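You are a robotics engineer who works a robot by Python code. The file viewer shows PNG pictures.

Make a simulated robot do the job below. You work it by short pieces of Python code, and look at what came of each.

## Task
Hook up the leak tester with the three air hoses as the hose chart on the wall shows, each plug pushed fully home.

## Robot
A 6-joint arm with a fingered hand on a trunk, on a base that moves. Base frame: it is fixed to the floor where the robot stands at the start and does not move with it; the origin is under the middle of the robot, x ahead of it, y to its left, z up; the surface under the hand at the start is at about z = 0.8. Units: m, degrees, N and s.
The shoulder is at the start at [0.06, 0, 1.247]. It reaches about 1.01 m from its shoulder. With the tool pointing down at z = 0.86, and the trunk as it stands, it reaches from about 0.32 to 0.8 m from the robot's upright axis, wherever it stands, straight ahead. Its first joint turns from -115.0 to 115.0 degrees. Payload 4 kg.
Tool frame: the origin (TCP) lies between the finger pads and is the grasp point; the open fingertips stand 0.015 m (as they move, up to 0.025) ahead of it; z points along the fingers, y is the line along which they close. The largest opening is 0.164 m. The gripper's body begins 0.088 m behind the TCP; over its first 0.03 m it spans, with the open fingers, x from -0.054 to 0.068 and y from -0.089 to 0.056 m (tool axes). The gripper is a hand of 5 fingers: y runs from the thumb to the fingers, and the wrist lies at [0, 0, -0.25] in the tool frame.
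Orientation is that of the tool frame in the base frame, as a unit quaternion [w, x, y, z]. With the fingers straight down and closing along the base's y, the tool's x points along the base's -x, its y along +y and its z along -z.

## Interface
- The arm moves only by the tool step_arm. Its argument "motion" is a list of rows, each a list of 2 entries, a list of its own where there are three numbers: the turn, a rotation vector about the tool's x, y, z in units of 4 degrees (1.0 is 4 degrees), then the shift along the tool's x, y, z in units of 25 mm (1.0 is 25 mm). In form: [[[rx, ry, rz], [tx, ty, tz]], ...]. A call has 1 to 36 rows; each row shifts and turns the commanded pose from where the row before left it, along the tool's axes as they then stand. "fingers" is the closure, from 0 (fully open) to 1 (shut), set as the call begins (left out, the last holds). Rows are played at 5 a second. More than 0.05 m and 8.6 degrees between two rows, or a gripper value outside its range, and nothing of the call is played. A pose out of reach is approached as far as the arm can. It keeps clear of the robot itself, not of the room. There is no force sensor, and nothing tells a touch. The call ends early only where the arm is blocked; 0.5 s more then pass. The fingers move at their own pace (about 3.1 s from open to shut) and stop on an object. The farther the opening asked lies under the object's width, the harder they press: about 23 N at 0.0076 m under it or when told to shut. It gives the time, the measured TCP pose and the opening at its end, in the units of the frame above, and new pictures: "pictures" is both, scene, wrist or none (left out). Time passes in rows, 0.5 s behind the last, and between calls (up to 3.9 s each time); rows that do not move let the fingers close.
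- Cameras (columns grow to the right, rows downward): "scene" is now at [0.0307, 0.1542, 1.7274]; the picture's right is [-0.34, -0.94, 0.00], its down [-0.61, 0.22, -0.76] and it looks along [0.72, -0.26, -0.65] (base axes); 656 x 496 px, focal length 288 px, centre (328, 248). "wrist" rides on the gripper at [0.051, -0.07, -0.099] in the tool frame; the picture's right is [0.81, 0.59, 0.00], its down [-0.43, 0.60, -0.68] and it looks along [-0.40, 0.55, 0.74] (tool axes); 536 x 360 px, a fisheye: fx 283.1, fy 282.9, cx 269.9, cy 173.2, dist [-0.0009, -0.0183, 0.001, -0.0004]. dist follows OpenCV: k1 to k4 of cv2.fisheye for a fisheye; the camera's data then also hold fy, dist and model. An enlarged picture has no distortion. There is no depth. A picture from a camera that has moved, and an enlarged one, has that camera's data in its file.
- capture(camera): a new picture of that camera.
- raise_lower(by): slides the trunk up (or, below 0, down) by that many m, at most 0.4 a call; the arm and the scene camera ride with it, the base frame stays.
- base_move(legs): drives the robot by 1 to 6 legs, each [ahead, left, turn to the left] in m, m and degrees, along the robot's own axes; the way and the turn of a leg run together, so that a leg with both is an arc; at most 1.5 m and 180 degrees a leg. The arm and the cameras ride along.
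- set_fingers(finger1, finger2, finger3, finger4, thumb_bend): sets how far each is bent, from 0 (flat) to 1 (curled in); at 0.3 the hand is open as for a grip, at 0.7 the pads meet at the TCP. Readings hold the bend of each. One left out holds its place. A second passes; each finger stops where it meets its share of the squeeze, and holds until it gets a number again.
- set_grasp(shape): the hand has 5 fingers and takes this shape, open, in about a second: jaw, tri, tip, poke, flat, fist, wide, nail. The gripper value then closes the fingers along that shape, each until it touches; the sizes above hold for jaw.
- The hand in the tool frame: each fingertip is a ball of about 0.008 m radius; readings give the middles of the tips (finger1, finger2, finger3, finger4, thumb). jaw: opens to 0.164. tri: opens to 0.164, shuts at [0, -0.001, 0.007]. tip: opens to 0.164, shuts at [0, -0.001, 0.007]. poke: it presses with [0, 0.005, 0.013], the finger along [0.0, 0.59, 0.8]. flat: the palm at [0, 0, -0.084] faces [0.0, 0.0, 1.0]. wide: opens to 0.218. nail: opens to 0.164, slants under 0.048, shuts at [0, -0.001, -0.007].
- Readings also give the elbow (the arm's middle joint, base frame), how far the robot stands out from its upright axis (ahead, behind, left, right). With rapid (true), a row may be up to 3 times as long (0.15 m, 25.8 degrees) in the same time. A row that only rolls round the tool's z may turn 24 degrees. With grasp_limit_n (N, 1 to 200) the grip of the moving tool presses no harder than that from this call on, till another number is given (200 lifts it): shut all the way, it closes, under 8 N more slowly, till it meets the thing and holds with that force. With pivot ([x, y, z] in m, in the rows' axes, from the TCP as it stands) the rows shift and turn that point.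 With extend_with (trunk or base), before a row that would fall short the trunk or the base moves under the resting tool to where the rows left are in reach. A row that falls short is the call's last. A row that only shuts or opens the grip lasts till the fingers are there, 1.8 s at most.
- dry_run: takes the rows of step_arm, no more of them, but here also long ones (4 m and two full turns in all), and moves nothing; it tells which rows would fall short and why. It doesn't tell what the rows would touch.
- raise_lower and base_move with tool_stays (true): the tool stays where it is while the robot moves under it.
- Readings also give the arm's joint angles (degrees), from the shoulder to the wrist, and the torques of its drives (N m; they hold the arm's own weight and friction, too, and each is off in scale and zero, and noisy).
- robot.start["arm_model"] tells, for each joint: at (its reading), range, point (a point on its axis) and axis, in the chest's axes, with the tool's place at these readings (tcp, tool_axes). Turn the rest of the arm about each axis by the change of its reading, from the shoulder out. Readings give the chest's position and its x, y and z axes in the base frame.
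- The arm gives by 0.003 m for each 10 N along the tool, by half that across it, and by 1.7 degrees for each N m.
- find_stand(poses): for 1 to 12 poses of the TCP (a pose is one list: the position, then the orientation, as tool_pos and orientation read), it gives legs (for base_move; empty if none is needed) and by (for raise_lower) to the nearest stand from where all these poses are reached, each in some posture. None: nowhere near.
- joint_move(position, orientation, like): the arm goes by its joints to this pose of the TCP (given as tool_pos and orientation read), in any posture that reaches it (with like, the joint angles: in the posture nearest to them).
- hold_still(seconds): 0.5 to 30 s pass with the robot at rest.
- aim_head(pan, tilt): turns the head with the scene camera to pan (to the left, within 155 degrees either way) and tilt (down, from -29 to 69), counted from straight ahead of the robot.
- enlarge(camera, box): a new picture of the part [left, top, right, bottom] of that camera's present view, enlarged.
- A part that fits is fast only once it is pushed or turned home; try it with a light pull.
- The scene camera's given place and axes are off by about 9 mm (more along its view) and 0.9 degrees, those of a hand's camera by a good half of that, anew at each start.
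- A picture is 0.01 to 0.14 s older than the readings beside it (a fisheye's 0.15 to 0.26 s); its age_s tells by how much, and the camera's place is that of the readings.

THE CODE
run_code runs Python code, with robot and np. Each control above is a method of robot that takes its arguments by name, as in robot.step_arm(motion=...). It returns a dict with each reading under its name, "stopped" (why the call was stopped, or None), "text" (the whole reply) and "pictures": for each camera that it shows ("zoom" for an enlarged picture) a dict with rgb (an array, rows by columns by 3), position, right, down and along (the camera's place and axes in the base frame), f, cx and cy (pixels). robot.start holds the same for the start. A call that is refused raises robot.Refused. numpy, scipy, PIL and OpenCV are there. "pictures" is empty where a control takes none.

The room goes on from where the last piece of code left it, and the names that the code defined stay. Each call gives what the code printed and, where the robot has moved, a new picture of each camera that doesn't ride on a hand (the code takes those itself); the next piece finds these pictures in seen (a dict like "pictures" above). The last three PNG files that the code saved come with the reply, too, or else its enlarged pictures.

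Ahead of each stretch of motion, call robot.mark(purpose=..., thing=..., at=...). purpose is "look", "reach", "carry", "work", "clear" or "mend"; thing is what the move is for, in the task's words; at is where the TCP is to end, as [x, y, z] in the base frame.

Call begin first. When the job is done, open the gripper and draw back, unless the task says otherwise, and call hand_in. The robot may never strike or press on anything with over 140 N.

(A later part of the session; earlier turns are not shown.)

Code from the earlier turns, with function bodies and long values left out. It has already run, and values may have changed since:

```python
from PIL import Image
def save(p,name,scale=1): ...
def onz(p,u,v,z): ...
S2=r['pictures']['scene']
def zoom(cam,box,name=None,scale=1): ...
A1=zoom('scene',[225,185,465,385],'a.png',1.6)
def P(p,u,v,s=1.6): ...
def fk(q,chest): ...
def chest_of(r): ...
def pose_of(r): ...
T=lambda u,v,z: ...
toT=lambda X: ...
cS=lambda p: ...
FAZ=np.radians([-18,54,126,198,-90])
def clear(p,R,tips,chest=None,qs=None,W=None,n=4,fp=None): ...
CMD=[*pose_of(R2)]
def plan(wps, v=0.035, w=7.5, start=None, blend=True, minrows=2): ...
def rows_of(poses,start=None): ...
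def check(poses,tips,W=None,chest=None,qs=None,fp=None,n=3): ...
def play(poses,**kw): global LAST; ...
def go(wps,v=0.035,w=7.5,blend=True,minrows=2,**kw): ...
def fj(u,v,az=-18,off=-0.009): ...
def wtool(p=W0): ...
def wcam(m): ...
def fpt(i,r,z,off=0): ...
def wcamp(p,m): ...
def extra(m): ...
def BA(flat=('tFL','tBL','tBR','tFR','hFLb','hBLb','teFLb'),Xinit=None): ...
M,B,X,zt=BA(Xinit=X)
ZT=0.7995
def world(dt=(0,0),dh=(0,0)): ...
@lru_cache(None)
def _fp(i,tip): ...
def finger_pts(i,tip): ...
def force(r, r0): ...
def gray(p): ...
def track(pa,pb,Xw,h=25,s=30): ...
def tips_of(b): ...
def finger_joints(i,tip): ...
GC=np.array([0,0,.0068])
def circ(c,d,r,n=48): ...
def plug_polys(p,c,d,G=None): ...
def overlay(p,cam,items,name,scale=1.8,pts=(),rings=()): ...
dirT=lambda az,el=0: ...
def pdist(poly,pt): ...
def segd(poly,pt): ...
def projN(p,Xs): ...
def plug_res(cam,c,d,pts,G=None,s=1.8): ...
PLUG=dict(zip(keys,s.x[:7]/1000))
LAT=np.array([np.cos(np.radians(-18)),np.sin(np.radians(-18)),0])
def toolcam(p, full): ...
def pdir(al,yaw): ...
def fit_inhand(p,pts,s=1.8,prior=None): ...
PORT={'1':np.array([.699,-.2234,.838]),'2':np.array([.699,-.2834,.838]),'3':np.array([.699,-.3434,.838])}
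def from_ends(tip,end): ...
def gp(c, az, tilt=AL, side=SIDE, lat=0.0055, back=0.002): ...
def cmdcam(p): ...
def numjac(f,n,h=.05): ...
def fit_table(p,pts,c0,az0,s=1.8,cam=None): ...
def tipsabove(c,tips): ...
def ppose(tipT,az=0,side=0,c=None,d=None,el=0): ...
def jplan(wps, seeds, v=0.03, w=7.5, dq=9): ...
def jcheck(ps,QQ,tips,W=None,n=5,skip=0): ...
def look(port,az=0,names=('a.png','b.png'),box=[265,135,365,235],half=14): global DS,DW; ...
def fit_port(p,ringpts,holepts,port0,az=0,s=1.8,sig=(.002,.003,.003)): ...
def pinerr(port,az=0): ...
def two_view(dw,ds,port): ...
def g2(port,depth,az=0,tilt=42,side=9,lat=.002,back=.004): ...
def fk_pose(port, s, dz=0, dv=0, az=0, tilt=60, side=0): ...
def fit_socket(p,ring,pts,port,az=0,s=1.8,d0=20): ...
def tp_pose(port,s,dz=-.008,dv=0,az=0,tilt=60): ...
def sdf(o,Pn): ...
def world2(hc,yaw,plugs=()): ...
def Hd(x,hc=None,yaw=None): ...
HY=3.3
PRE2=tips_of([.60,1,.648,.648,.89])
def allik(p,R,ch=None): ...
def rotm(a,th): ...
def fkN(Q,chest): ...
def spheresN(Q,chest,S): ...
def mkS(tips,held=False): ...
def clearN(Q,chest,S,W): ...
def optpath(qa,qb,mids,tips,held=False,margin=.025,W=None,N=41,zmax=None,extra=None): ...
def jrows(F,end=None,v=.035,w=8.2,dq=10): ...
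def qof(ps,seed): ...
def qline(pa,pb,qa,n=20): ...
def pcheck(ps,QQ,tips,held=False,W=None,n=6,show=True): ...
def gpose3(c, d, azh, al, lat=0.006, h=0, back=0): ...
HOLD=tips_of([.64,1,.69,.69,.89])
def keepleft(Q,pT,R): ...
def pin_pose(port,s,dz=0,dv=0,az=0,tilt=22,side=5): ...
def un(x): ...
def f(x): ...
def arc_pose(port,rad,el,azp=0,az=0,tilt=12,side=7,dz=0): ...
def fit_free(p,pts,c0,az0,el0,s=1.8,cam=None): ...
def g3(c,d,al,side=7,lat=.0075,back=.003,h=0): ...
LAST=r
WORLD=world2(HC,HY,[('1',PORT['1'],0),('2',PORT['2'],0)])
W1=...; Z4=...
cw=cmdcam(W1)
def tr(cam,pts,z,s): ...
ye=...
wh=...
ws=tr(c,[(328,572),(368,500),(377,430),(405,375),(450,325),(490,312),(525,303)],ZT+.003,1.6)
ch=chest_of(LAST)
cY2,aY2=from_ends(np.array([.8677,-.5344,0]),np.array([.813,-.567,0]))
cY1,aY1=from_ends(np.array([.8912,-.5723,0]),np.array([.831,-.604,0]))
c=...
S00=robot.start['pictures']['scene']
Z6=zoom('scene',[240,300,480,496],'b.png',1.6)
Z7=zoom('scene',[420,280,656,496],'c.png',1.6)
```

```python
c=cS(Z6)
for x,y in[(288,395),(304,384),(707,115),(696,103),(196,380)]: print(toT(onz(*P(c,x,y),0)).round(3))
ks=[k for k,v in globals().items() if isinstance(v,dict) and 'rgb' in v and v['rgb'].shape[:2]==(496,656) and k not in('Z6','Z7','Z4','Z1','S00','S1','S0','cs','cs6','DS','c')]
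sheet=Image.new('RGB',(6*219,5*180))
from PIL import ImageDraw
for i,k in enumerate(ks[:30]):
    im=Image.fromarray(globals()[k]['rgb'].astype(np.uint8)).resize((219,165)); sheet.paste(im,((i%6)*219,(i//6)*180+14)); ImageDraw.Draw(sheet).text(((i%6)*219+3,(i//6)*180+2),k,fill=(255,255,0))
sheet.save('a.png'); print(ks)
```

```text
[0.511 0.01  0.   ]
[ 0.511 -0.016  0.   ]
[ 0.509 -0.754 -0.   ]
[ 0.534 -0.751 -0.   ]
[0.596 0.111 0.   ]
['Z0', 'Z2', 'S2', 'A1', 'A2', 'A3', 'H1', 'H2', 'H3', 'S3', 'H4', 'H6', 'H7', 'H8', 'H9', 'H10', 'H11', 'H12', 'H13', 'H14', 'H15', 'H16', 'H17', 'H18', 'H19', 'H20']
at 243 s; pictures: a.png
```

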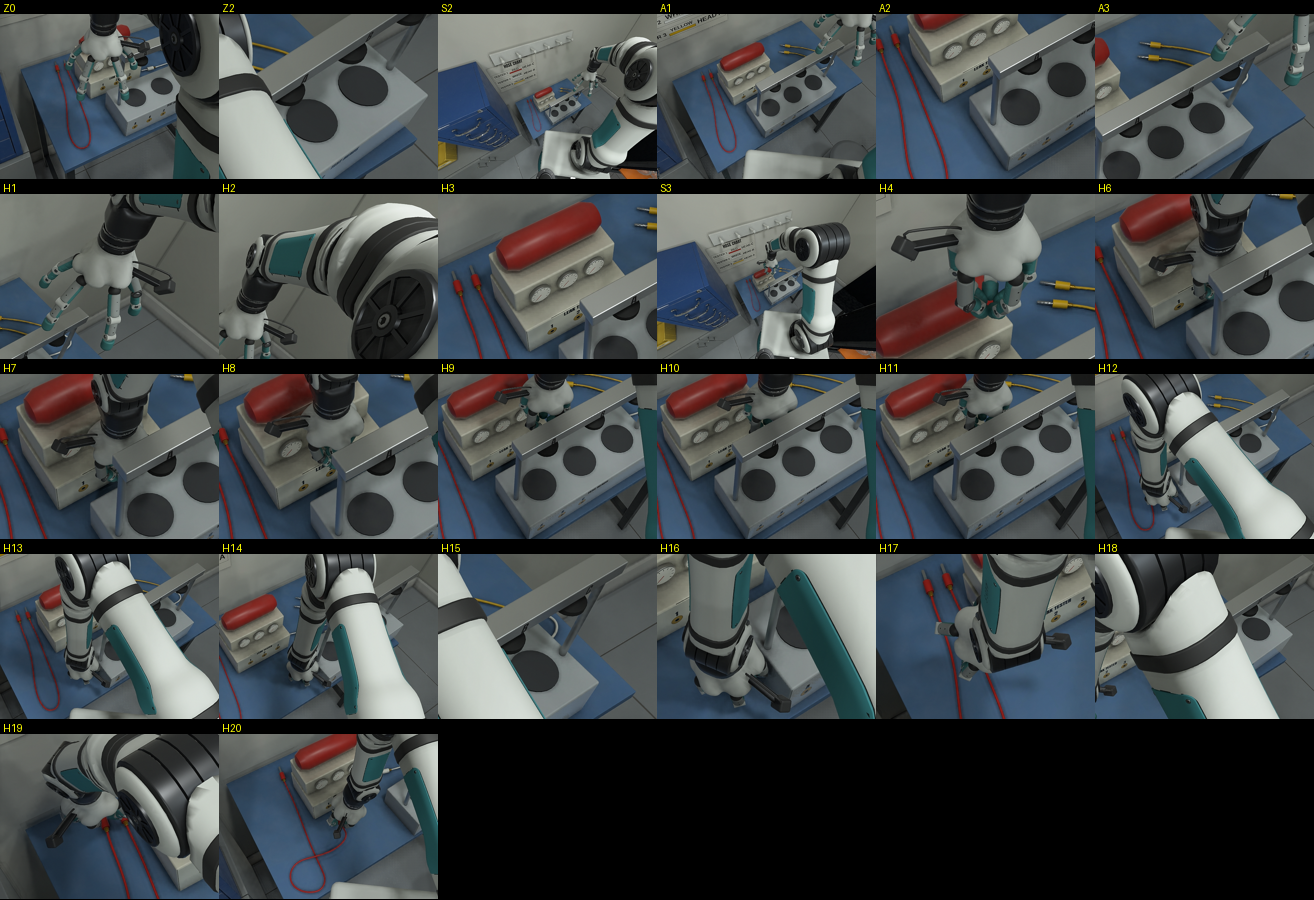

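```python
save(A1,'a.png',1.6)
im=Image.fromarray(S2['rgb'].astype(np.uint8)).crop((380,290,540,410)).resize((1120,840),Image.BICUBIC); im.save('b.png')
print(A1['position'],S2['position'])
```

```text
[0.2599 0.0472 1.8243] [0.2599 0.0472 1.8243]
at 243 s; pictures: a.png, b.png
```

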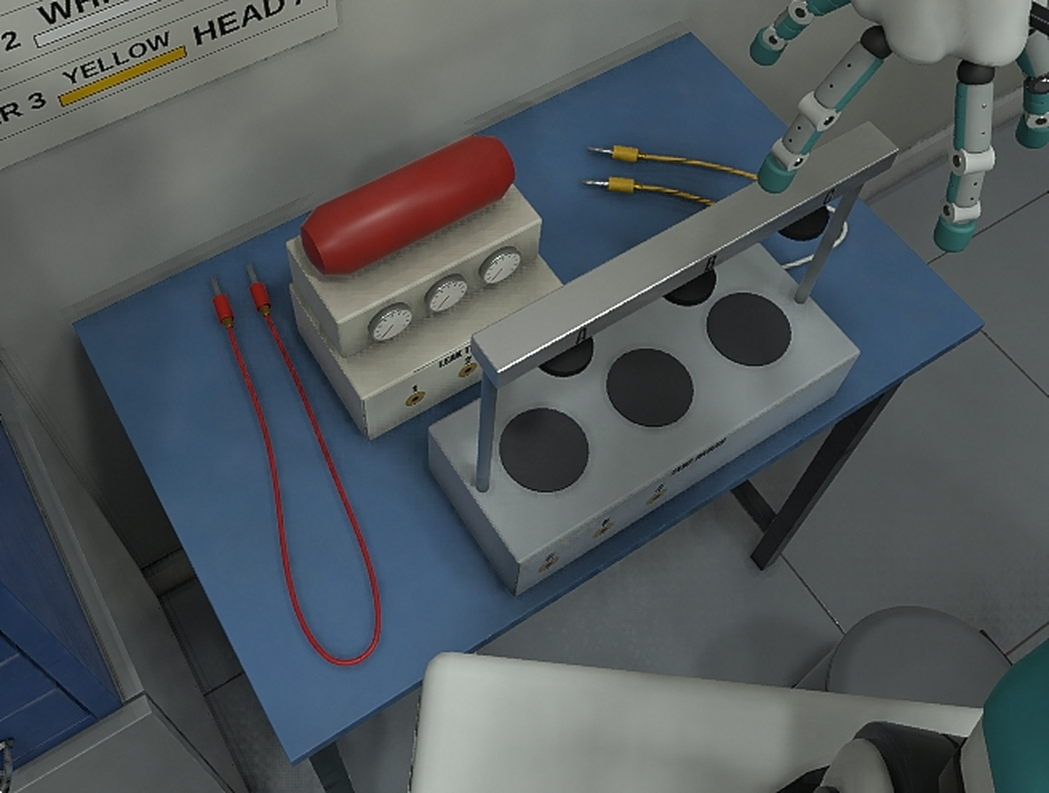

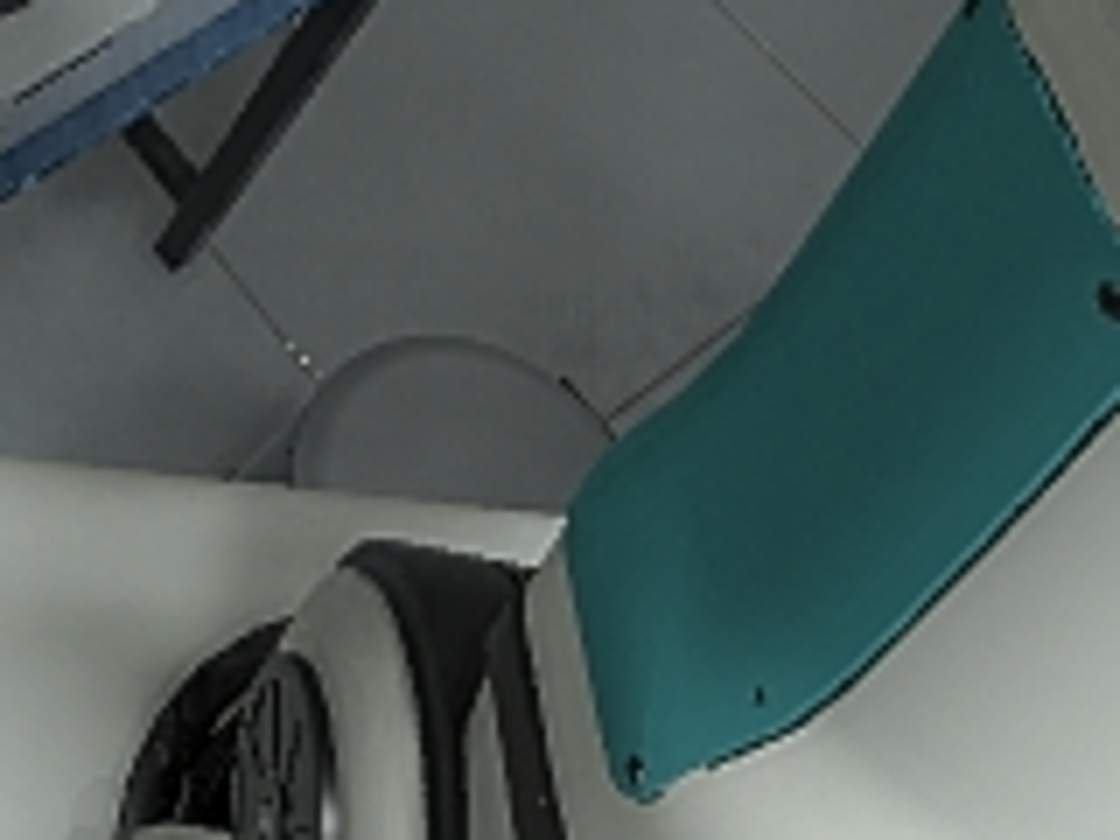

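```python
cA=cS(A1); c0=cS(S00)
lid=[(828,680),(832,655),(845,632),(880,610),(915,606),(960,620),(1005,660)]
for z in(.2,.3,.4,.5,.6,.7):
    Pp=np.array([toT(onz(*P(cA,x,y),z))[:2] for x,y in lid]); A=np.c_[2*Pp,np.ones(len(Pp))]; s=np.linalg.lstsq(A,(Pp**2).sum(1),rcond=None)[0]; R_=np.sqrt(s[2]+s[0]**2+s[1]**2)
    e=[np.linalg.norm(toT(onz(*P(c0,x,y),z))[:2]-s[:2])-R_ for x,y in[(788,640),(793,660),(784,682)]]
    print(z,s[:2].round(3),round(R_,3),np.round(e,3))
print(toT(onz(*P(cA,795,687),0)))
c=cS(Z7)
for x,y in[(545,382),(557,393),(683,260),(703,280),(545,120)]: print(toT(onz(*P(c,x,y),0.0)).round(3))
```

```text
0.2 [ 0.217 -0.738] 0.136 [ 0.015  0.003 -0.017]
0.3 [ 0.22  -0.692] 0.128 [ 0.006  0.003 -0.006]
0.4 [ 0.222 -0.645] 0.119 [-0.     0.005  0.008]
0.5 [ 0.225 -0.599] 0.111 [-0.003  0.011  0.022]
0.6 [ 0.227 -0.552] 0.103 [-0.     0.02   0.039]
0.7 [ 0.23  -0.506] 0.094 [0.007 0.033 0.056]
[ 0.3403 -0.6745  0.    ]
[-0.097 -1.106 -0.   ]
[-0.117 -1.108  0.   ]
[-0.097 -1.468  0.   ]
[-0.135 -1.467  0.   ]
[ 0.19  -1.478  0.   ]
at 243 s; pictures: none, as the robot has not moved
```

```python
print('hinge',toT(onz(*P(cA,987,636),.35)).round(3))
c=cS(Z6); ax=toT(np.array([*LAST['robot x, y, heading'][:2],0]))[:2]
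for z in(.1,.2,.3,.4,.5): print(z,[round(float(np.linalg.norm(toT(onz(*P(c,x,y),z))[:2]-ax)),3) for x,y in[(331,447),(295,530),(280,620),(286,708)]])
print('cover corner',[ (z,toT(onz(*P(c,372,203),z)).round(3)) for z in(1.2,1.25)])
for du,dv in((.065,-.02),):
  for dz in(0,-.04,-.08):
    c2=(ch[0]+T(du,dv,dz),ch[1])
    for nm,g in(('Y2',gp([*cY2,ZT+.0102],aY2,tilt=5,side=-1,lat=.007,back=.001)),('Y1',gp([*cY1,ZT+.0102],aY1,tilt=5,side=-1,lat=.007,back=.001)),('p3',ppose(PORT['3']+[.012,0,0],side=-4,c=GC+LAT*.007,d=pdir(6,0))),('A',pin_pose(Hd(toT(X['pA'])),.055,az=HY,tilt=22,side=-5))):
        q,e,cl=clear(*g,PRE2,c2,[-3,70,0,70,10,30,-50],n=7); print(nm,dz,q.round(0),round(e,4),[x for x in cl if 'table' not in x[0]][:3])
```

```text
hinge [ 0.242 -0.794  0.35 ]
0.1 [0.314, 0.312, 0.313, 0.313]
0.2 [0.306, 0.306, 0.306, 0.306]
0.3 [0.299, 0.299, 0.299, 0.298]
0.4 [0.291, 0.293, 0.293, 0.29]
0.5 [0.284, 0.286, 0.286, 0.283]
cover corner [(1.2, array([ 0.402, -0.067,  1.2  ])), (1.25, array([ 0.391, -0.06 ,  1.25 ]))]
Y2 0 [ -4.  97.   0.  30.   5.  49. -50.] 0.0 [('fore/bar', 56), ('elbow/bar', 57)]
Y1 0 [ -2. 107.   0.  10.   4.  60. -47.] 0.028 [('elbow/bar', 12), ('fore/bar', 22), ('elbow/postL', 23)]
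p3 0 [-18.  63.   0. 109. -73.   2.  71.] 0.0 [('f3/tlow', -2), ('f2/tlow', 2), ('f4/head', 6)]
A 0 [  33.   66.    0.  130.  142.   34. -172.] 0.0631 [('f2/head', 43), ('f1/head', 43), ('f3/head', 46)]
Y2 -0.04 [ -4.  89.   0.  41.   6.  47. -50.] 0.0 [('fore/bar', 65), ('elbow/bar', 69)]
Y1 -0.04 [ -2. 104.   0.  10.   4.  62. -47.] 0.0139 [('elbow/bar', -9), ('elbow/postL', 2), ('fore/bar', 10)]
p3 -0.04 [-18.  57.   0. 113. -31.   3.  29.] 0.0 [('f3/tlow', -2), ('f2/tlow', 2), ('f4/head', 6)]
A -0.04 [  33.   59.    0.  135.  140.   32. -172.] 0.0489 [('f2/head', 43), ('f1/head', 43), ('f3/head', 46)]
Y2 -0.08 [ -4.  82.   0.  48.   6.  47. -50.] 0.0 [('fore/bar', 66), ('elbow/bar', 70)]
Y1 -0.08 [ -2.  95.   0.  22.   5.  59. -47.] 0.0 [('elbow/bar', 4), ('elbow/postL', 16), ('fore/bar', 25)]
p3 -0.08 [-18.  51.   0. 116. -17.   6.  14.] 0.0 [('f3/tlow', -2), ('f2/tlow', 2), ('f4/head', 6)]
A -0.08 [  33.   51.    0.  140.  136.   29. -172.] 0.0261 [('f2/head', 43), ('f1/head', 43), ('f3/head', 46)]
at 243 s; pictures: none, as the robot has not moved
```

```python
hvY=gp([*cY2,ZT+.0102+.04],aY2,tilt=6,side=-1,lat=.007,back=.001)
robot.mark(purpose='reach',thing='yellow hose plug',at=hvY[0].tolist())
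r=robot.base_move(legs=[[.0624,.0257,0]]); LAST=r; CMD[:]=pose_of(r); print(r['stopped'],r['robot x, y, heading'],toT(r['chest position']),toT(CMD[0]),r['joint angles'])
Z1=zoom('scene',[215,175,475,395],'b.png',1.6)
W1=robot.capture(camera='wrist')['pictures']['wrist']; save(W1,'w.png',1.8)
```

```text
None [0.21, -0.1183, -29.8] [ 0.1969 -0.1474  1.3661] [ 0.8004 -0.5029  0.9164] [-4.0, 70.2, 0.0, 69.7, 15.3, 39.8, -77.7]
at 245 s; pictures: scene, b.png, w.png
```

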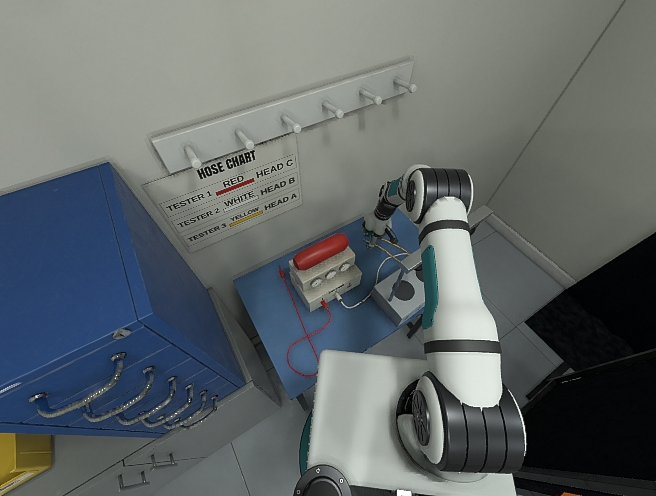

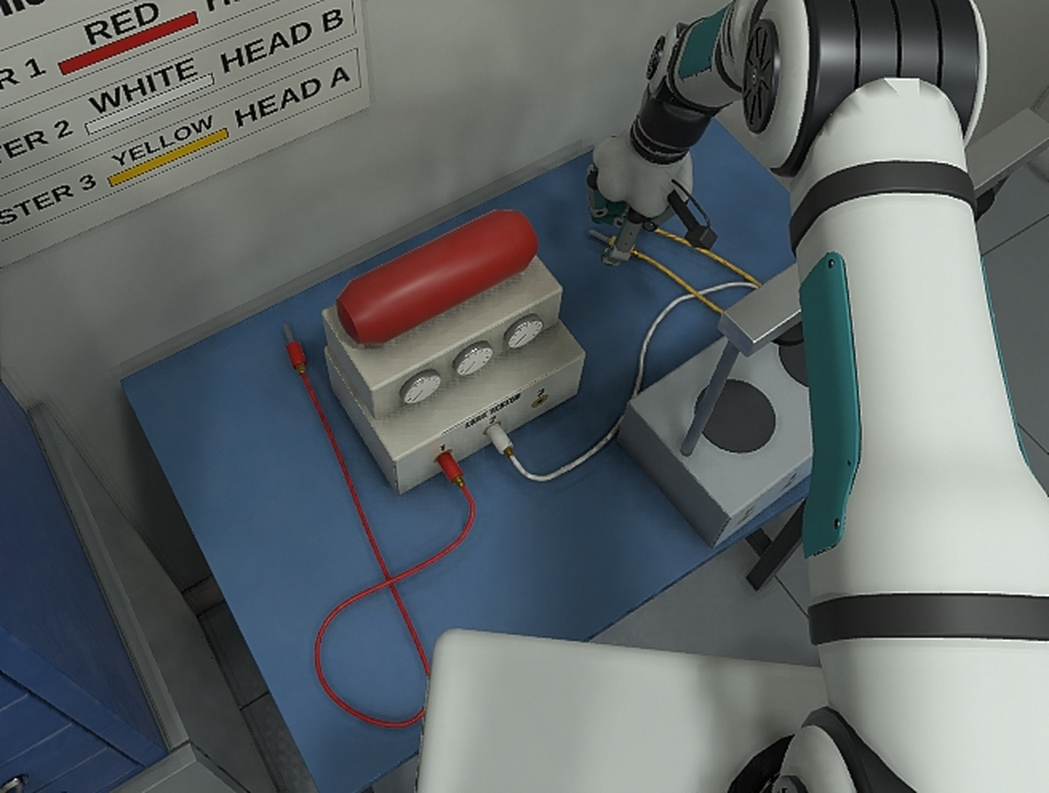

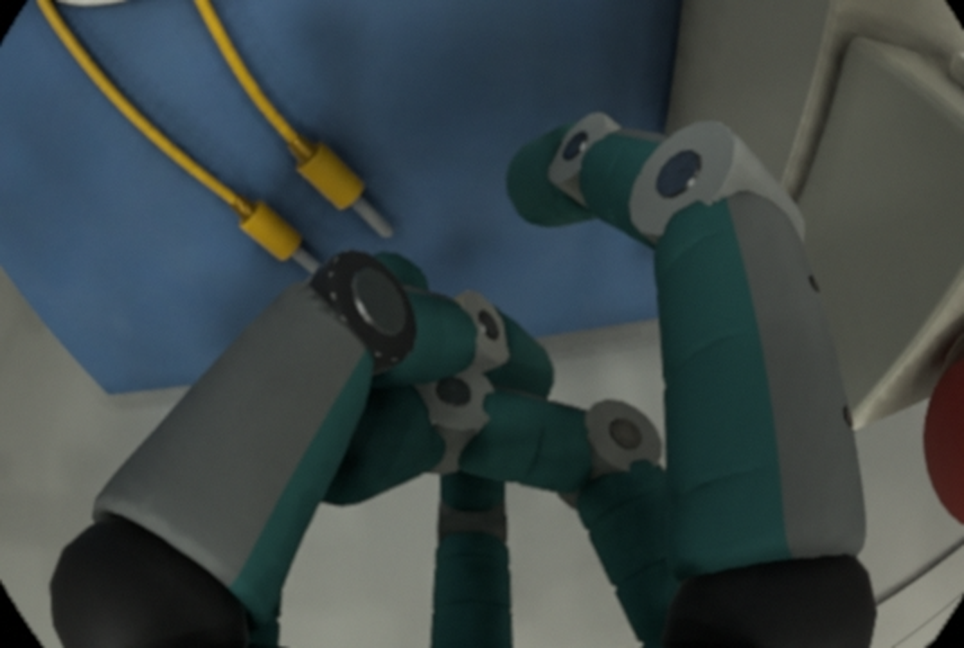

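```python
c=cS(Z1)
for n,(x,y),z in [('teFLb',(399,493),ZT),('teFRb',(579,394),ZT),('port3',(540,400),.838),('tBL',(120,381),ZT),('hBLt',(629,402),.888),('hFLt',(728,516),.888),('postL',(688,452),.888)]:
    print(n,toT(onz(*P(c,x,y),z)).round(4))
DG=zoom('wrist',[120,55,240,175],'a.png',1.8)
```

```text
teFLb [ 0.7021 -0.1717  0.7995]
teFRb [ 0.6978 -0.3986  0.7995]
port3 [ 0.6997 -0.3443  0.838 ]
tBL [0.9772 0.0266 0.7995]
hBLt [ 0.632  -0.4022  0.888 ]
hFLt [ 0.4873 -0.4099  0.888 ]
postL [ 0.5582 -0.4187  0.888 ]
at 245 s; pictures: a.png
```

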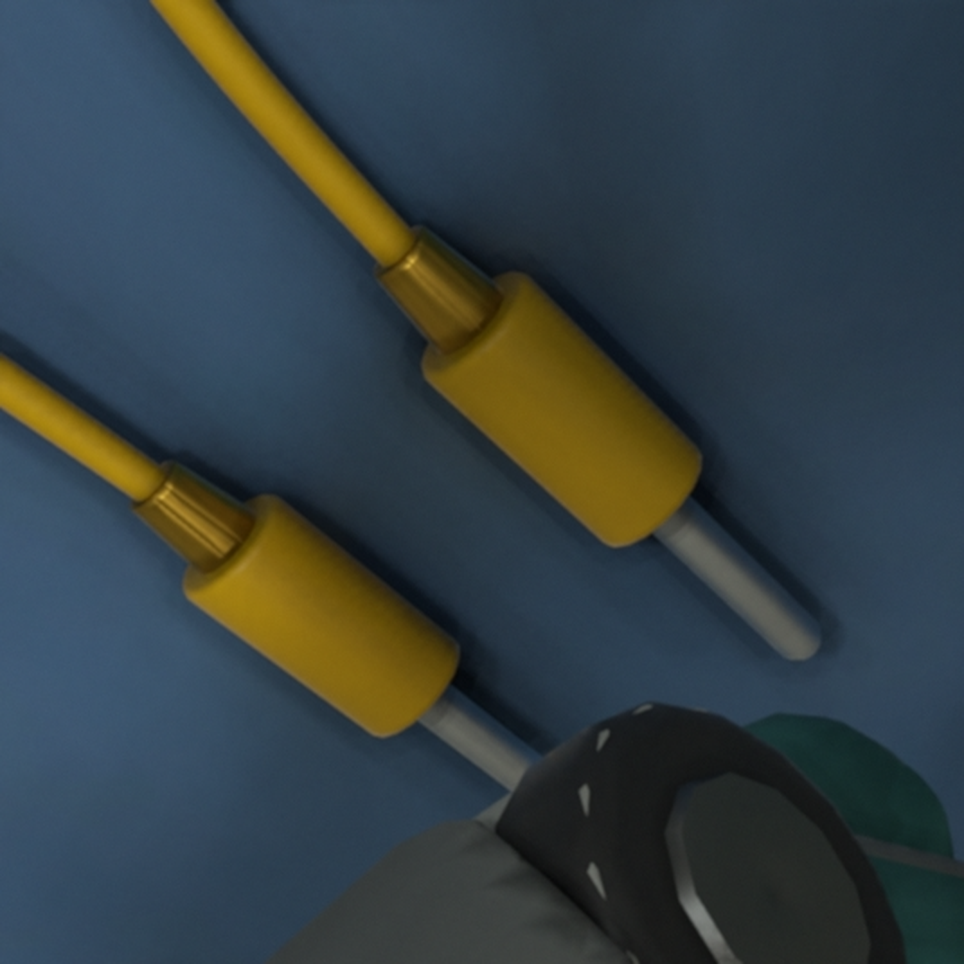

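```python
cY2,aY2=fit_table(DG,dict(bar=[(512,271),(530,277),(610,360),(697,449),(700,475),(675,512),(635,542),(610,545),(520,463),(427,380),(424,358)],fer=[(424,228),(460,255),(378,277),(405,310)],pin=[(697,503),(760,568),(818,630),(815,653),(788,659),(720,597),(660,540)]),cY2,aY2)
cY1,aY1=fit_table(DG,dict(bar=[(265,494),(285,501),(370,570),(455,642),(458,665),(440,697),(405,729),(380,737),(280,665),(187,595),(185,575)],fer=[(175,462),(215,485),(135,510),(165,540)],pin=[(455,686),(500,723),(535,752),(425,725),(470,760),(505,787)]),cY1,aY1)
g=gp([*cY2,ZT+.0100],aY2+1,tilt=6,side=-1,lat=.0075,back=.002); print(toT(g[0]))
ps=plan([(g[0]+[0,0,.025],g[1]),(g[0]+[0,0,.002],g[1])],v=.016,w=5)
Wm=dict(WORLD)
for n,c,a in(('Y1',cY1,aY1),('Y2',cY2,aY2)): Wm[n]=('cap',np.array([*c,ZT+.0078])+toT(dirT(a))*.008,np.array([*c,ZT+.0078])-toT(dirT(a))*.008,.00775)
check(ps,PRE2,W=Wm,n=8)
t=robot.dry_run(motion=rows_of(ps))['text'].split('\n')[0]; print(t)
if t.startswith('every'):
    robot.mark(purpose='reach',thing='yellow hose plug',at=g[0].tolist())
    r=play(ps); r0=r
    DG=zoom('wrist',[205,85,365,245]); overlay(DG,cmdcam(DG),[(T(*cY2,ZT+PLUG['br']),dirT(aY2))],'a.png')
```

```text
table fit [ 828.9 -553.6   27.5] maxres 3.3
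table fit [ 852.6 -590.2   27.2] maxres 2.8
[ 0.83   -0.5614  0.8164]
10 rows, ikerr 0.0 qend [ -3.  95.   0.  36.   7.  46. -50.] qmin [ -4.  71.   0.  36.   7.  40. -76.] qmax [ -3.  95.   0.  68.  15.  46. -50.] [('f4/table', (3, 9)), ('f1/table', (4, 9)), ('f3/Y1', (4, 9)), ('f4/Y1', (5, 9)), ('f3/table', (6, 9)), ('f1/Y2', (6, 9)), ('f4/Y2', (9, 8)), ('f3/Y2', (15, 7))]
every row is in reach
t 247.2 stop None T [ 0.8297 -0.5634  0.8184] err(mm,T) [-0.3 -1.9  0. ] rot [ 0.1 -0.   0. ] w 0.0296 q [-3.0, 94.1, 0.0, 36.5, 7.1, 45.9, -50.1] tau [1.26, -30.14, 2.06, -9.23, 0.29, 0.02, -0.29]
at 247 s; pictures: scene, a.png
```

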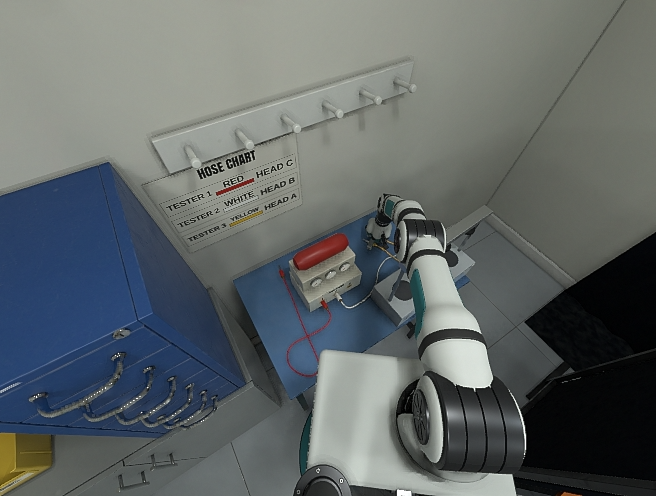

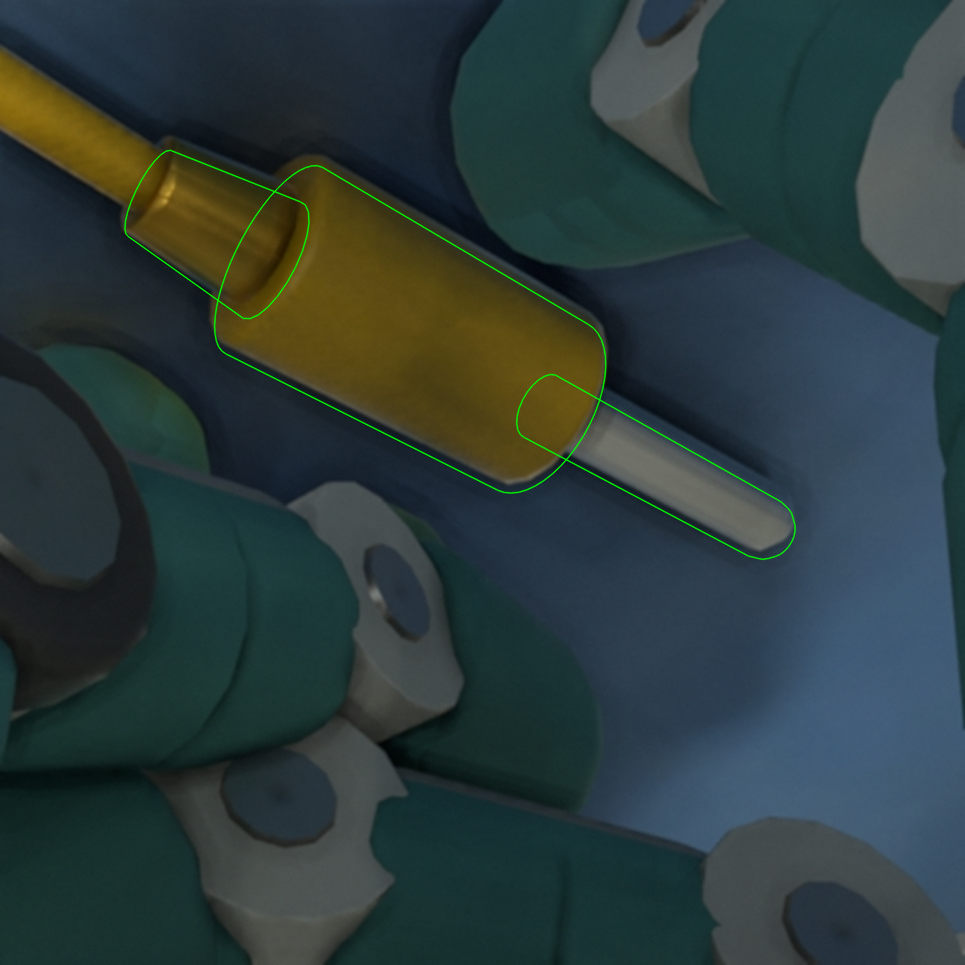

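```python
pts=dict(bar=[(312,154),(285,167),(330,160),(460,238),(592,316),(607,350),(590,415),(555,465),(515,484),(495,478),(360,410),(222,342),(212,318)],fer=[(168,136),(225,158),(275,178),(122,218),(170,258),(212,290)],pin=[(612,395),(700,447),(780,495),(794,525),(765,551),(670,505),(580,455)])
c_,d_,cam_=fit_inhand(DG,pts); overlay(DG,cam_,[(c_,d_)],'a.png')
print(toT(CMD[0]+CMD[1]@c_).round(4),tipsabove(c_,PRE2),tipsabove(c_,HOLD))
```

```text
fwd,left,out(mm),alpha,yaw [ 0.7  8.7  3.8  6.6 -1.4] sd [0.2 0.2 0.4 0.4 0.3] maxres 1.6
[ 0.8276 -0.5531  0.8077] [3.7, 59.3, 5.6, 3.3, 38.1] [3.8, 59.3, 5.0, 3.7, 38.1]
at 247 s; pictures: a.png
```

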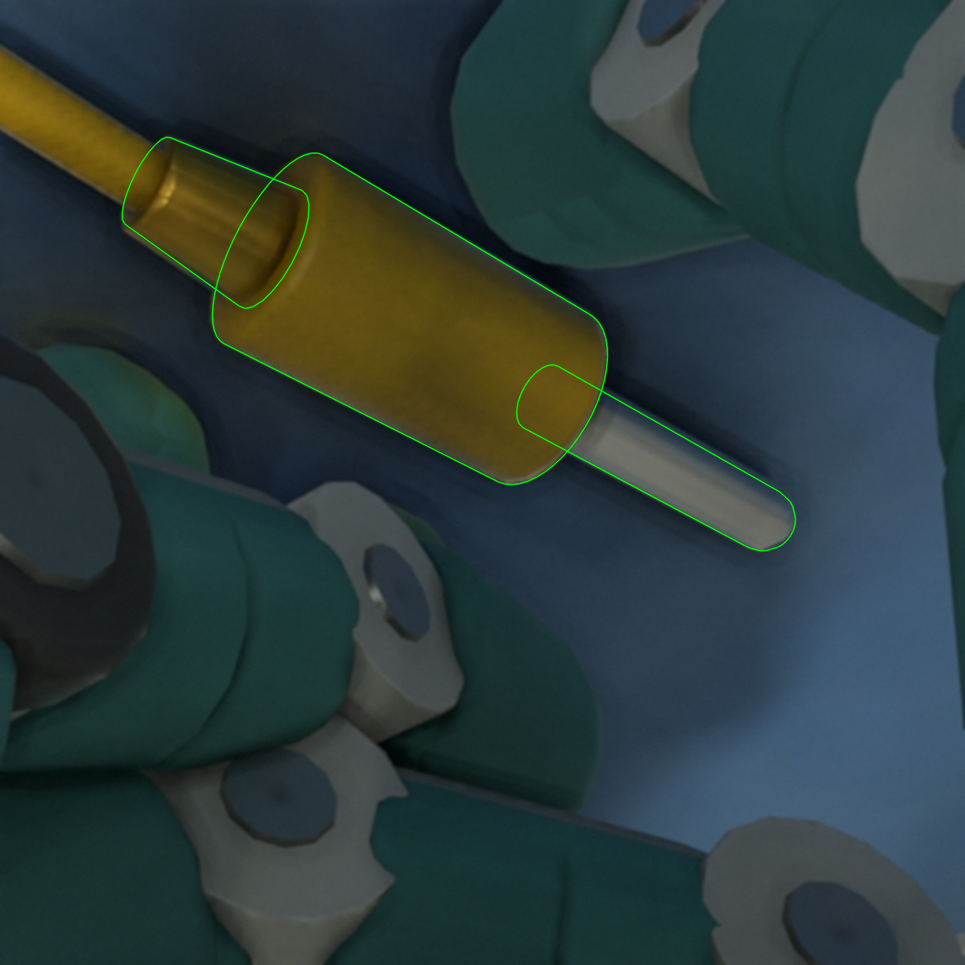

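```python
cc=toT(CMD[0]+CMD[1]@c_)
g=gp([cc[0],cc[1],cc[2]+.0016],aY2+.3,tilt=3.5,side=-1.3,lat=.0078,back=.002); print(toT(g[0]-CMD[0])*1000,[round(float((g[0]+g[1]@np.array(t))[2]-cc[2])*1000,1) for t in PRE2])
r=go([g],v=.003,w=2); print(force(r,r0))
r=robot.set_fingers(finger1=.641,finger3=.70,finger4=.70); print(r['bend'],r['fingertips'],force(r,r0))
r=robot.hold_still(seconds=.6); LAST=r; print(r['bend'],r['fingertips'],force(r,r0))
DG=zoom('wrist',[205,85,365,245],'a.png',1.8)
```

```text
[-1.0513  0.4502 -2.0845] [1.4, 58.3, 3.1, 1.7, 35.5]
t 248.0 stop None T [ 0.8294 -0.5627  0.8172] err(mm,T) [ 0.4 -1.7  0.9] rot [-0.  -0.1 -0. ] w 0.0296 q [-3.9, 95.2, 0.0, 34.2, 3.5, 47.6, -45.9] tau [1.26, -29.24, 2.04, -9.1, 0.2, 0.09, -0.26]
[-0.2 -0.1 -0.8]
[0.63, 1.0, 0.69, 0.69, 0.89] [[0.0208, -0.0055, 0.0072], [-0.0135, -0.017, -0.0508], [-0.004, 0.0083, 0.0081], [-0.0074, -0.0037, 0.0071], [-0.0005, 0.0173, -0.0181]] [-0.1  0.5 -2.4]
[0.64, 1.0, 0.68, 0.68, 0.89] [[0.0189, -0.0058, 0.0085], [-0.0135, -0.017, -0.0508], [-0.0061, 0.0085, 0.0081], [-0.01, -0.0022, 0.0081], [-0.0005, 0.0173, -0.0181]] [ 0.4 -0.6 -3. ]
at 250 s; pictures: scene, a.png
```

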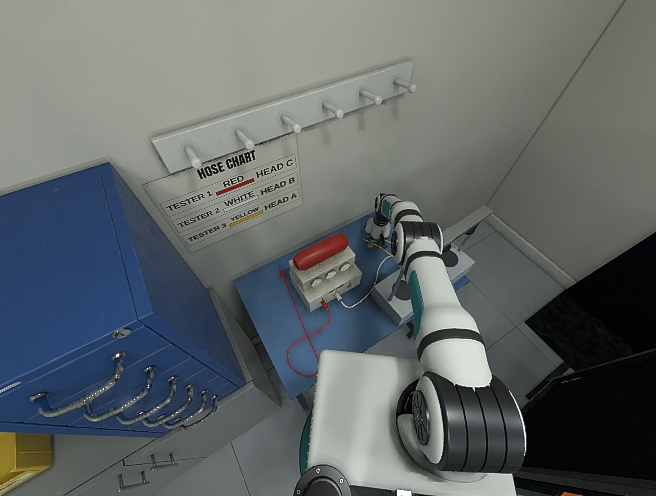

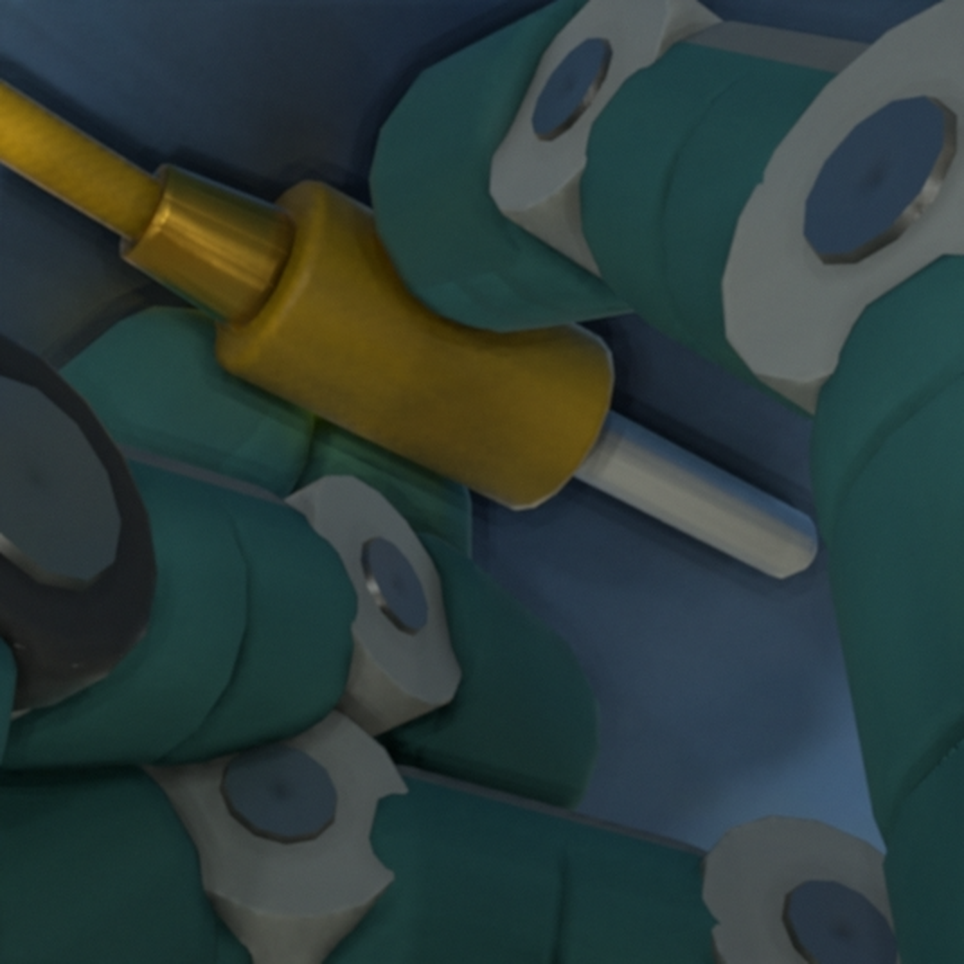

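```python
pts=dict(bar=[(310,180),(285,195),(330,186),(370,207),(598,338),(613,372),(600,430),(565,484),(525,508),(505,503),(370,440),(228,371),(216,345)],fer=[(170,164),(225,186),(275,206),(123,258),(170,292),(215,319)],pin=[(620,413),(710,460),(803,511),(817,545),(785,578),(680,532),(580,482)])
c_,d_,cam_=fit_inhand(DG,pts)
g0=(CMD[0].copy(),CMD[1].copy())
robot.mark(purpose='carry',thing='yellow hose plug to tester port 3',at=T(.645,-.347,.847).tolist())
ps=[(g0[0]+T(-z*.25*(z>.006),z*.15*(z>.006),z),g0[1]) for z in(.002,.005,.010,.017,.026,.034,.038)]
r=play(ps); print(r['bend'],r['fingertips'])
DG=zoom('wrist',[205,85,365,245]); overlay(DG,cam_,[(c_,d_)],'a.png')
```

```text
fwd,left,out(mm),alpha,yaw [1.5 8.  2.  4.4 1. ] sd [0.2 0.2 0.4 0.5 0.3] maxres 3.3
t 252.1 stop None T [ 0.8197 -0.5564  0.855 ] err(mm,T) [ 0.2 -1.2  0.7] rot [-0.1 -0.2  0. ] w 0.0258 q [-3.9, 85.0, 0.0, 48.9, 3.8, 43.2, -46.3] tau [1.82, -29.47, 1.96, -9.08, 0.21, 0.04, -0.3]
[0.64, 1.0, 0.68, 0.7, 0.88] [[0.02, -0.0083, 0.0054], [-0.0135, -0.017, -0.0508], [-0.0054, 0.0089, 0.0083], [-0.0078, -0.0041, 0.0067], [-0.0005, 0.0173, -0.0181]]
at 252 s; pictures: scene, a.png
```

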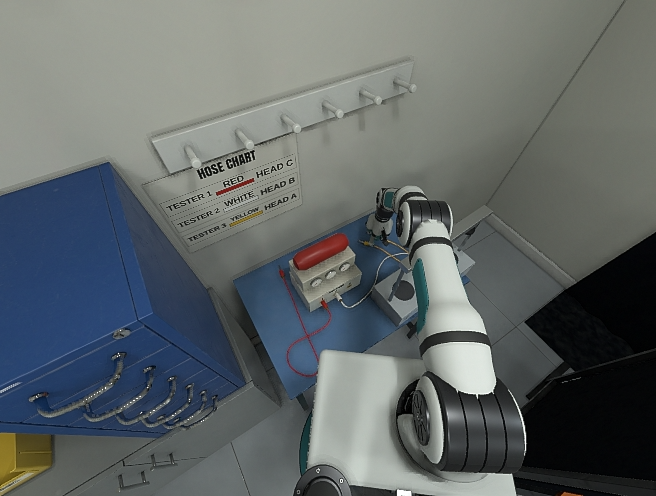

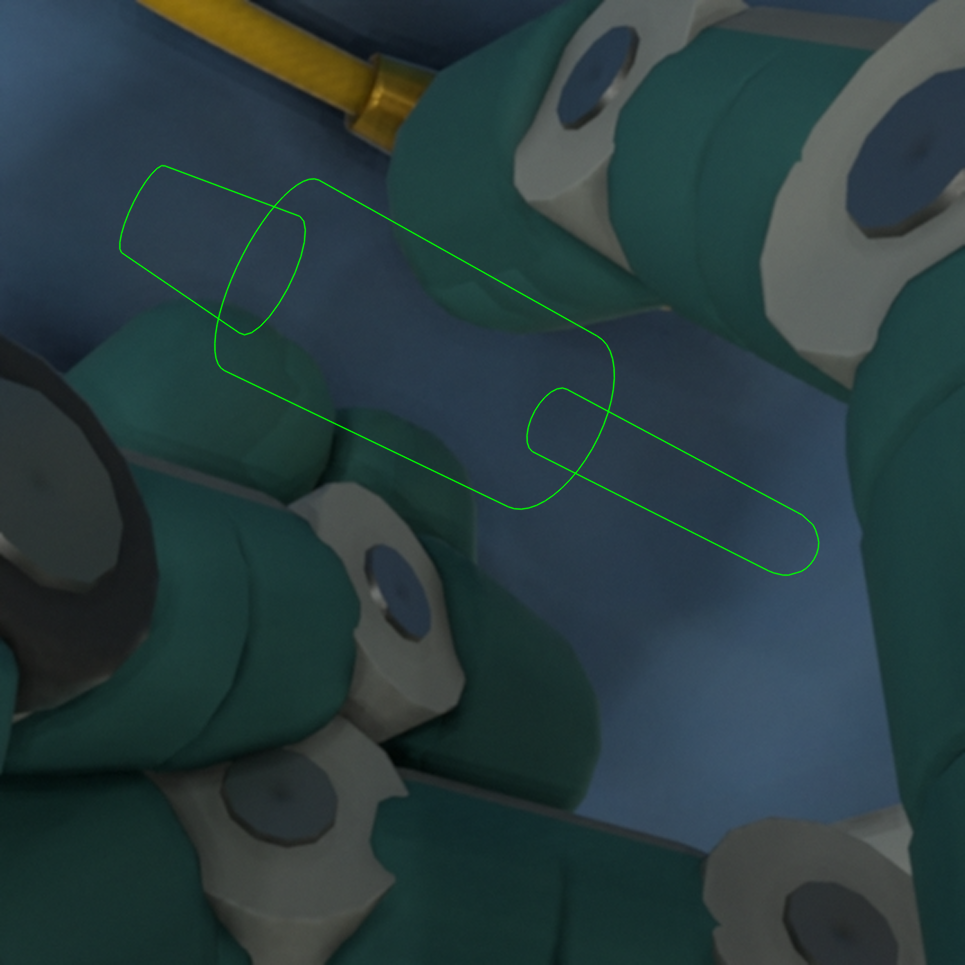

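```python
FREE641=DG
robot.mark(purpose='mend',thing='yellow hose plug that slipped',at=g0[0].tolist())
r=robot.set_fingers(finger1=.60,finger3=.648,finger4=.648); LAST=r
DG=zoom('wrist',[205,55,365,215]); overlay(DG,cmdcam(DG),[(T(*cc),dirT(aY2))],'a.png')
for b in(.6,.64,.67,.7,.73,.76,.8):
    J=finger_joints(0,tips_of([b,1,.7,.7,.89])[0]); e=np.array([np.cos(FAZ[0]),np.sin(FAZ[0]),0]); d=J[3]-J[2]
    print(b,[(round(float(j@e),4),round(float(j[2]),4)) for j in J[1:]],'distal below horizontal',round(float(np.degrees(np.arctan2(d[2],-d@e))),1))
```

```text
0.6 [(0.0577, -0.0369), (0.0449, -0.0093), (0.0295, 0.0065)] distal below horizontal 45.7
0.64 [(0.0511, -0.0358), (0.0366, -0.0089), (0.0209, 0.0065)] distal below horizontal 44.5
0.67 [(0.0452, -0.0355), (0.0299, -0.0091), (0.0144, 0.0065)] distal below horizontal 45.3
0.7 [(0.0383, -0.0361), (0.0226, -0.0099), (0.008, 0.0065)] distal below horizontal 48.3
0.73 [(0.0405, -0.0358), (0.0217, -0.0118), (0.0039, 0.0011)] distal below horizontal 36.0
0.76 [(0.0408, -0.0358), (0.0195, -0.014), (-0.0003, -0.0043)] distal below horizontal 26.3
0.8 [(0.0396, -0.0359), (0.0155, -0.0172), (-0.0058, -0.0114)] distal below horizontal 15.4
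at 253 s; pictures: scene, a.png
```

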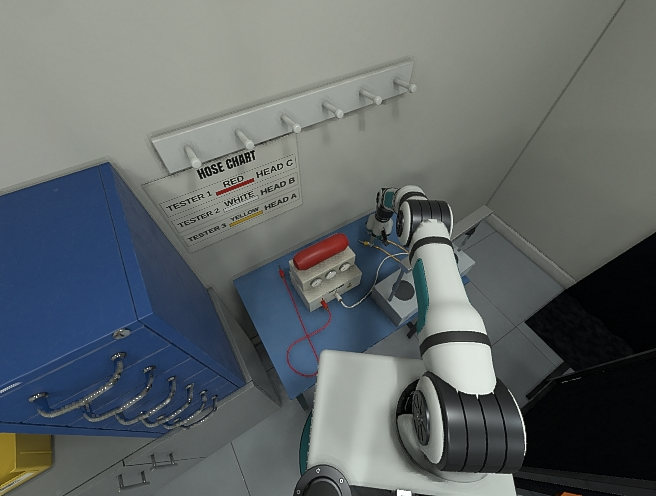

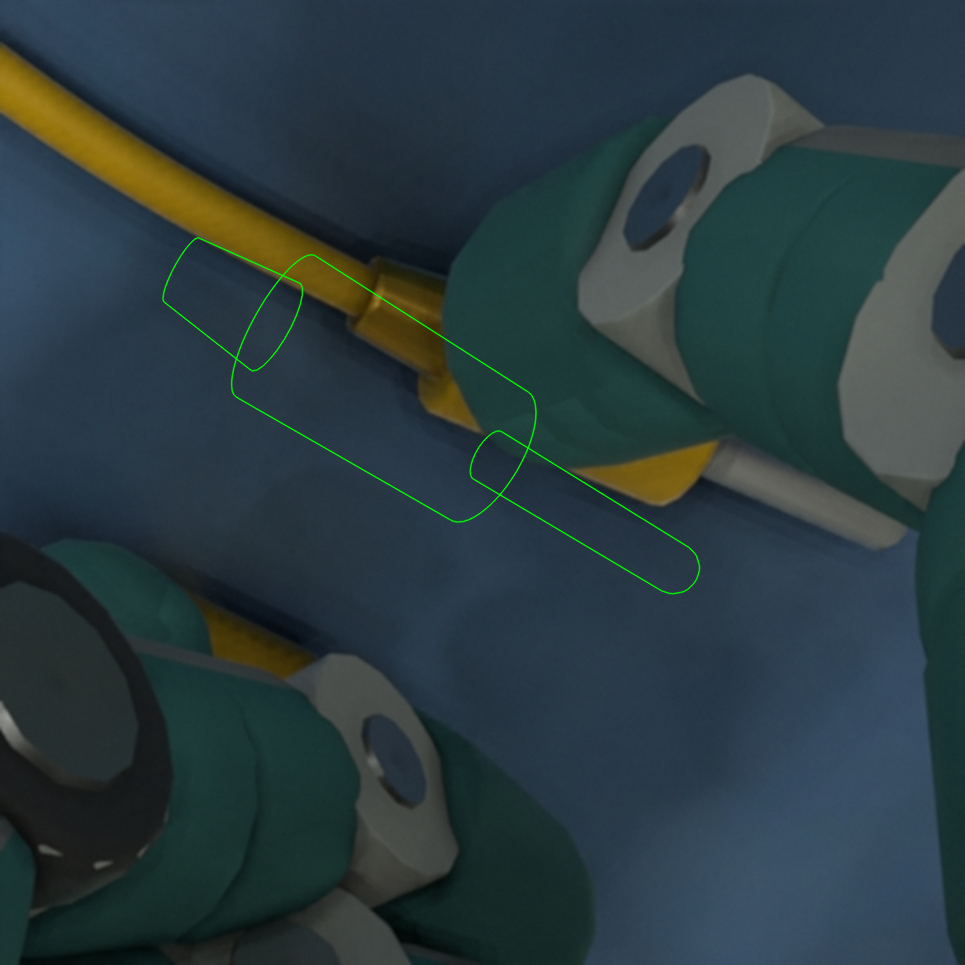

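```python
cY2,aY2=fit_table(DG,dict(bar=[(419,385),(430,412),(475,431),(600,482),(660,505),(690,485),(712,450)],fer=[(380,258),(440,272),(352,328),(412,367)],pin=[(712,478),(800,517),(875,548),(903,537)]),cc[:2]+[.015,.012],aY2+3)
g=gp([*cY2,ZT+.0098],aY2,tilt=3.5,side=-1.3,lat=.0068,back=.002); print(toT(g[0]))
ps=plan([(g[0]+[0,0,.02],g[1]),(g[0]+[0,0,.001],g[1])],v=.012,w=5); check(ps,PRE2,W=Wm,n=4)
t=robot.dry_run(motion=rows_of(ps))['text'].split('\n')[0]; print(t)
if t.startswith('every'):
    r=play(ps); r0=r
    DG=zoom('wrist',[205,85,365,245]); overlay(DG,cmdcam(DG),[(T(*cY2,ZT+PLUG['br']),dirT(aY2))],'a.png')
```

```text
table fit [ 836.1 -535.8   36.4] maxres 3.5
[ 0.8381 -0.5426  0.8162]
6 rows, ikerr 0.0 qend [ -6.  95.   0.  34.   4.  48. -53.] qmin [ -6.  86.   0.  34.   4.  44. -53.] qmax [ -4.  95.   0.  47.   4.  48. -47.] [('f4/Y2', (-4, 5)), ('f1/table', (2, 5)), ('f4/table', (3, 5)), ('f3/table', (4, 5))]
every row is in reach
t 255.0 stop None T [ 0.8384 -0.544   0.8172] err(mm,T) [ 0.4 -1.3 -0. ] rot [-0.1  0.1 -0.2] w 0.0288 q [-5.5, 95.3, 0.0, 34.2, 3.6, 48.1, -52.7] tau [1.42, -30.14, 2.15, -9.29, 0.19, 0.04, -0.25]
at 255 s; pictures: scene, a.png
```

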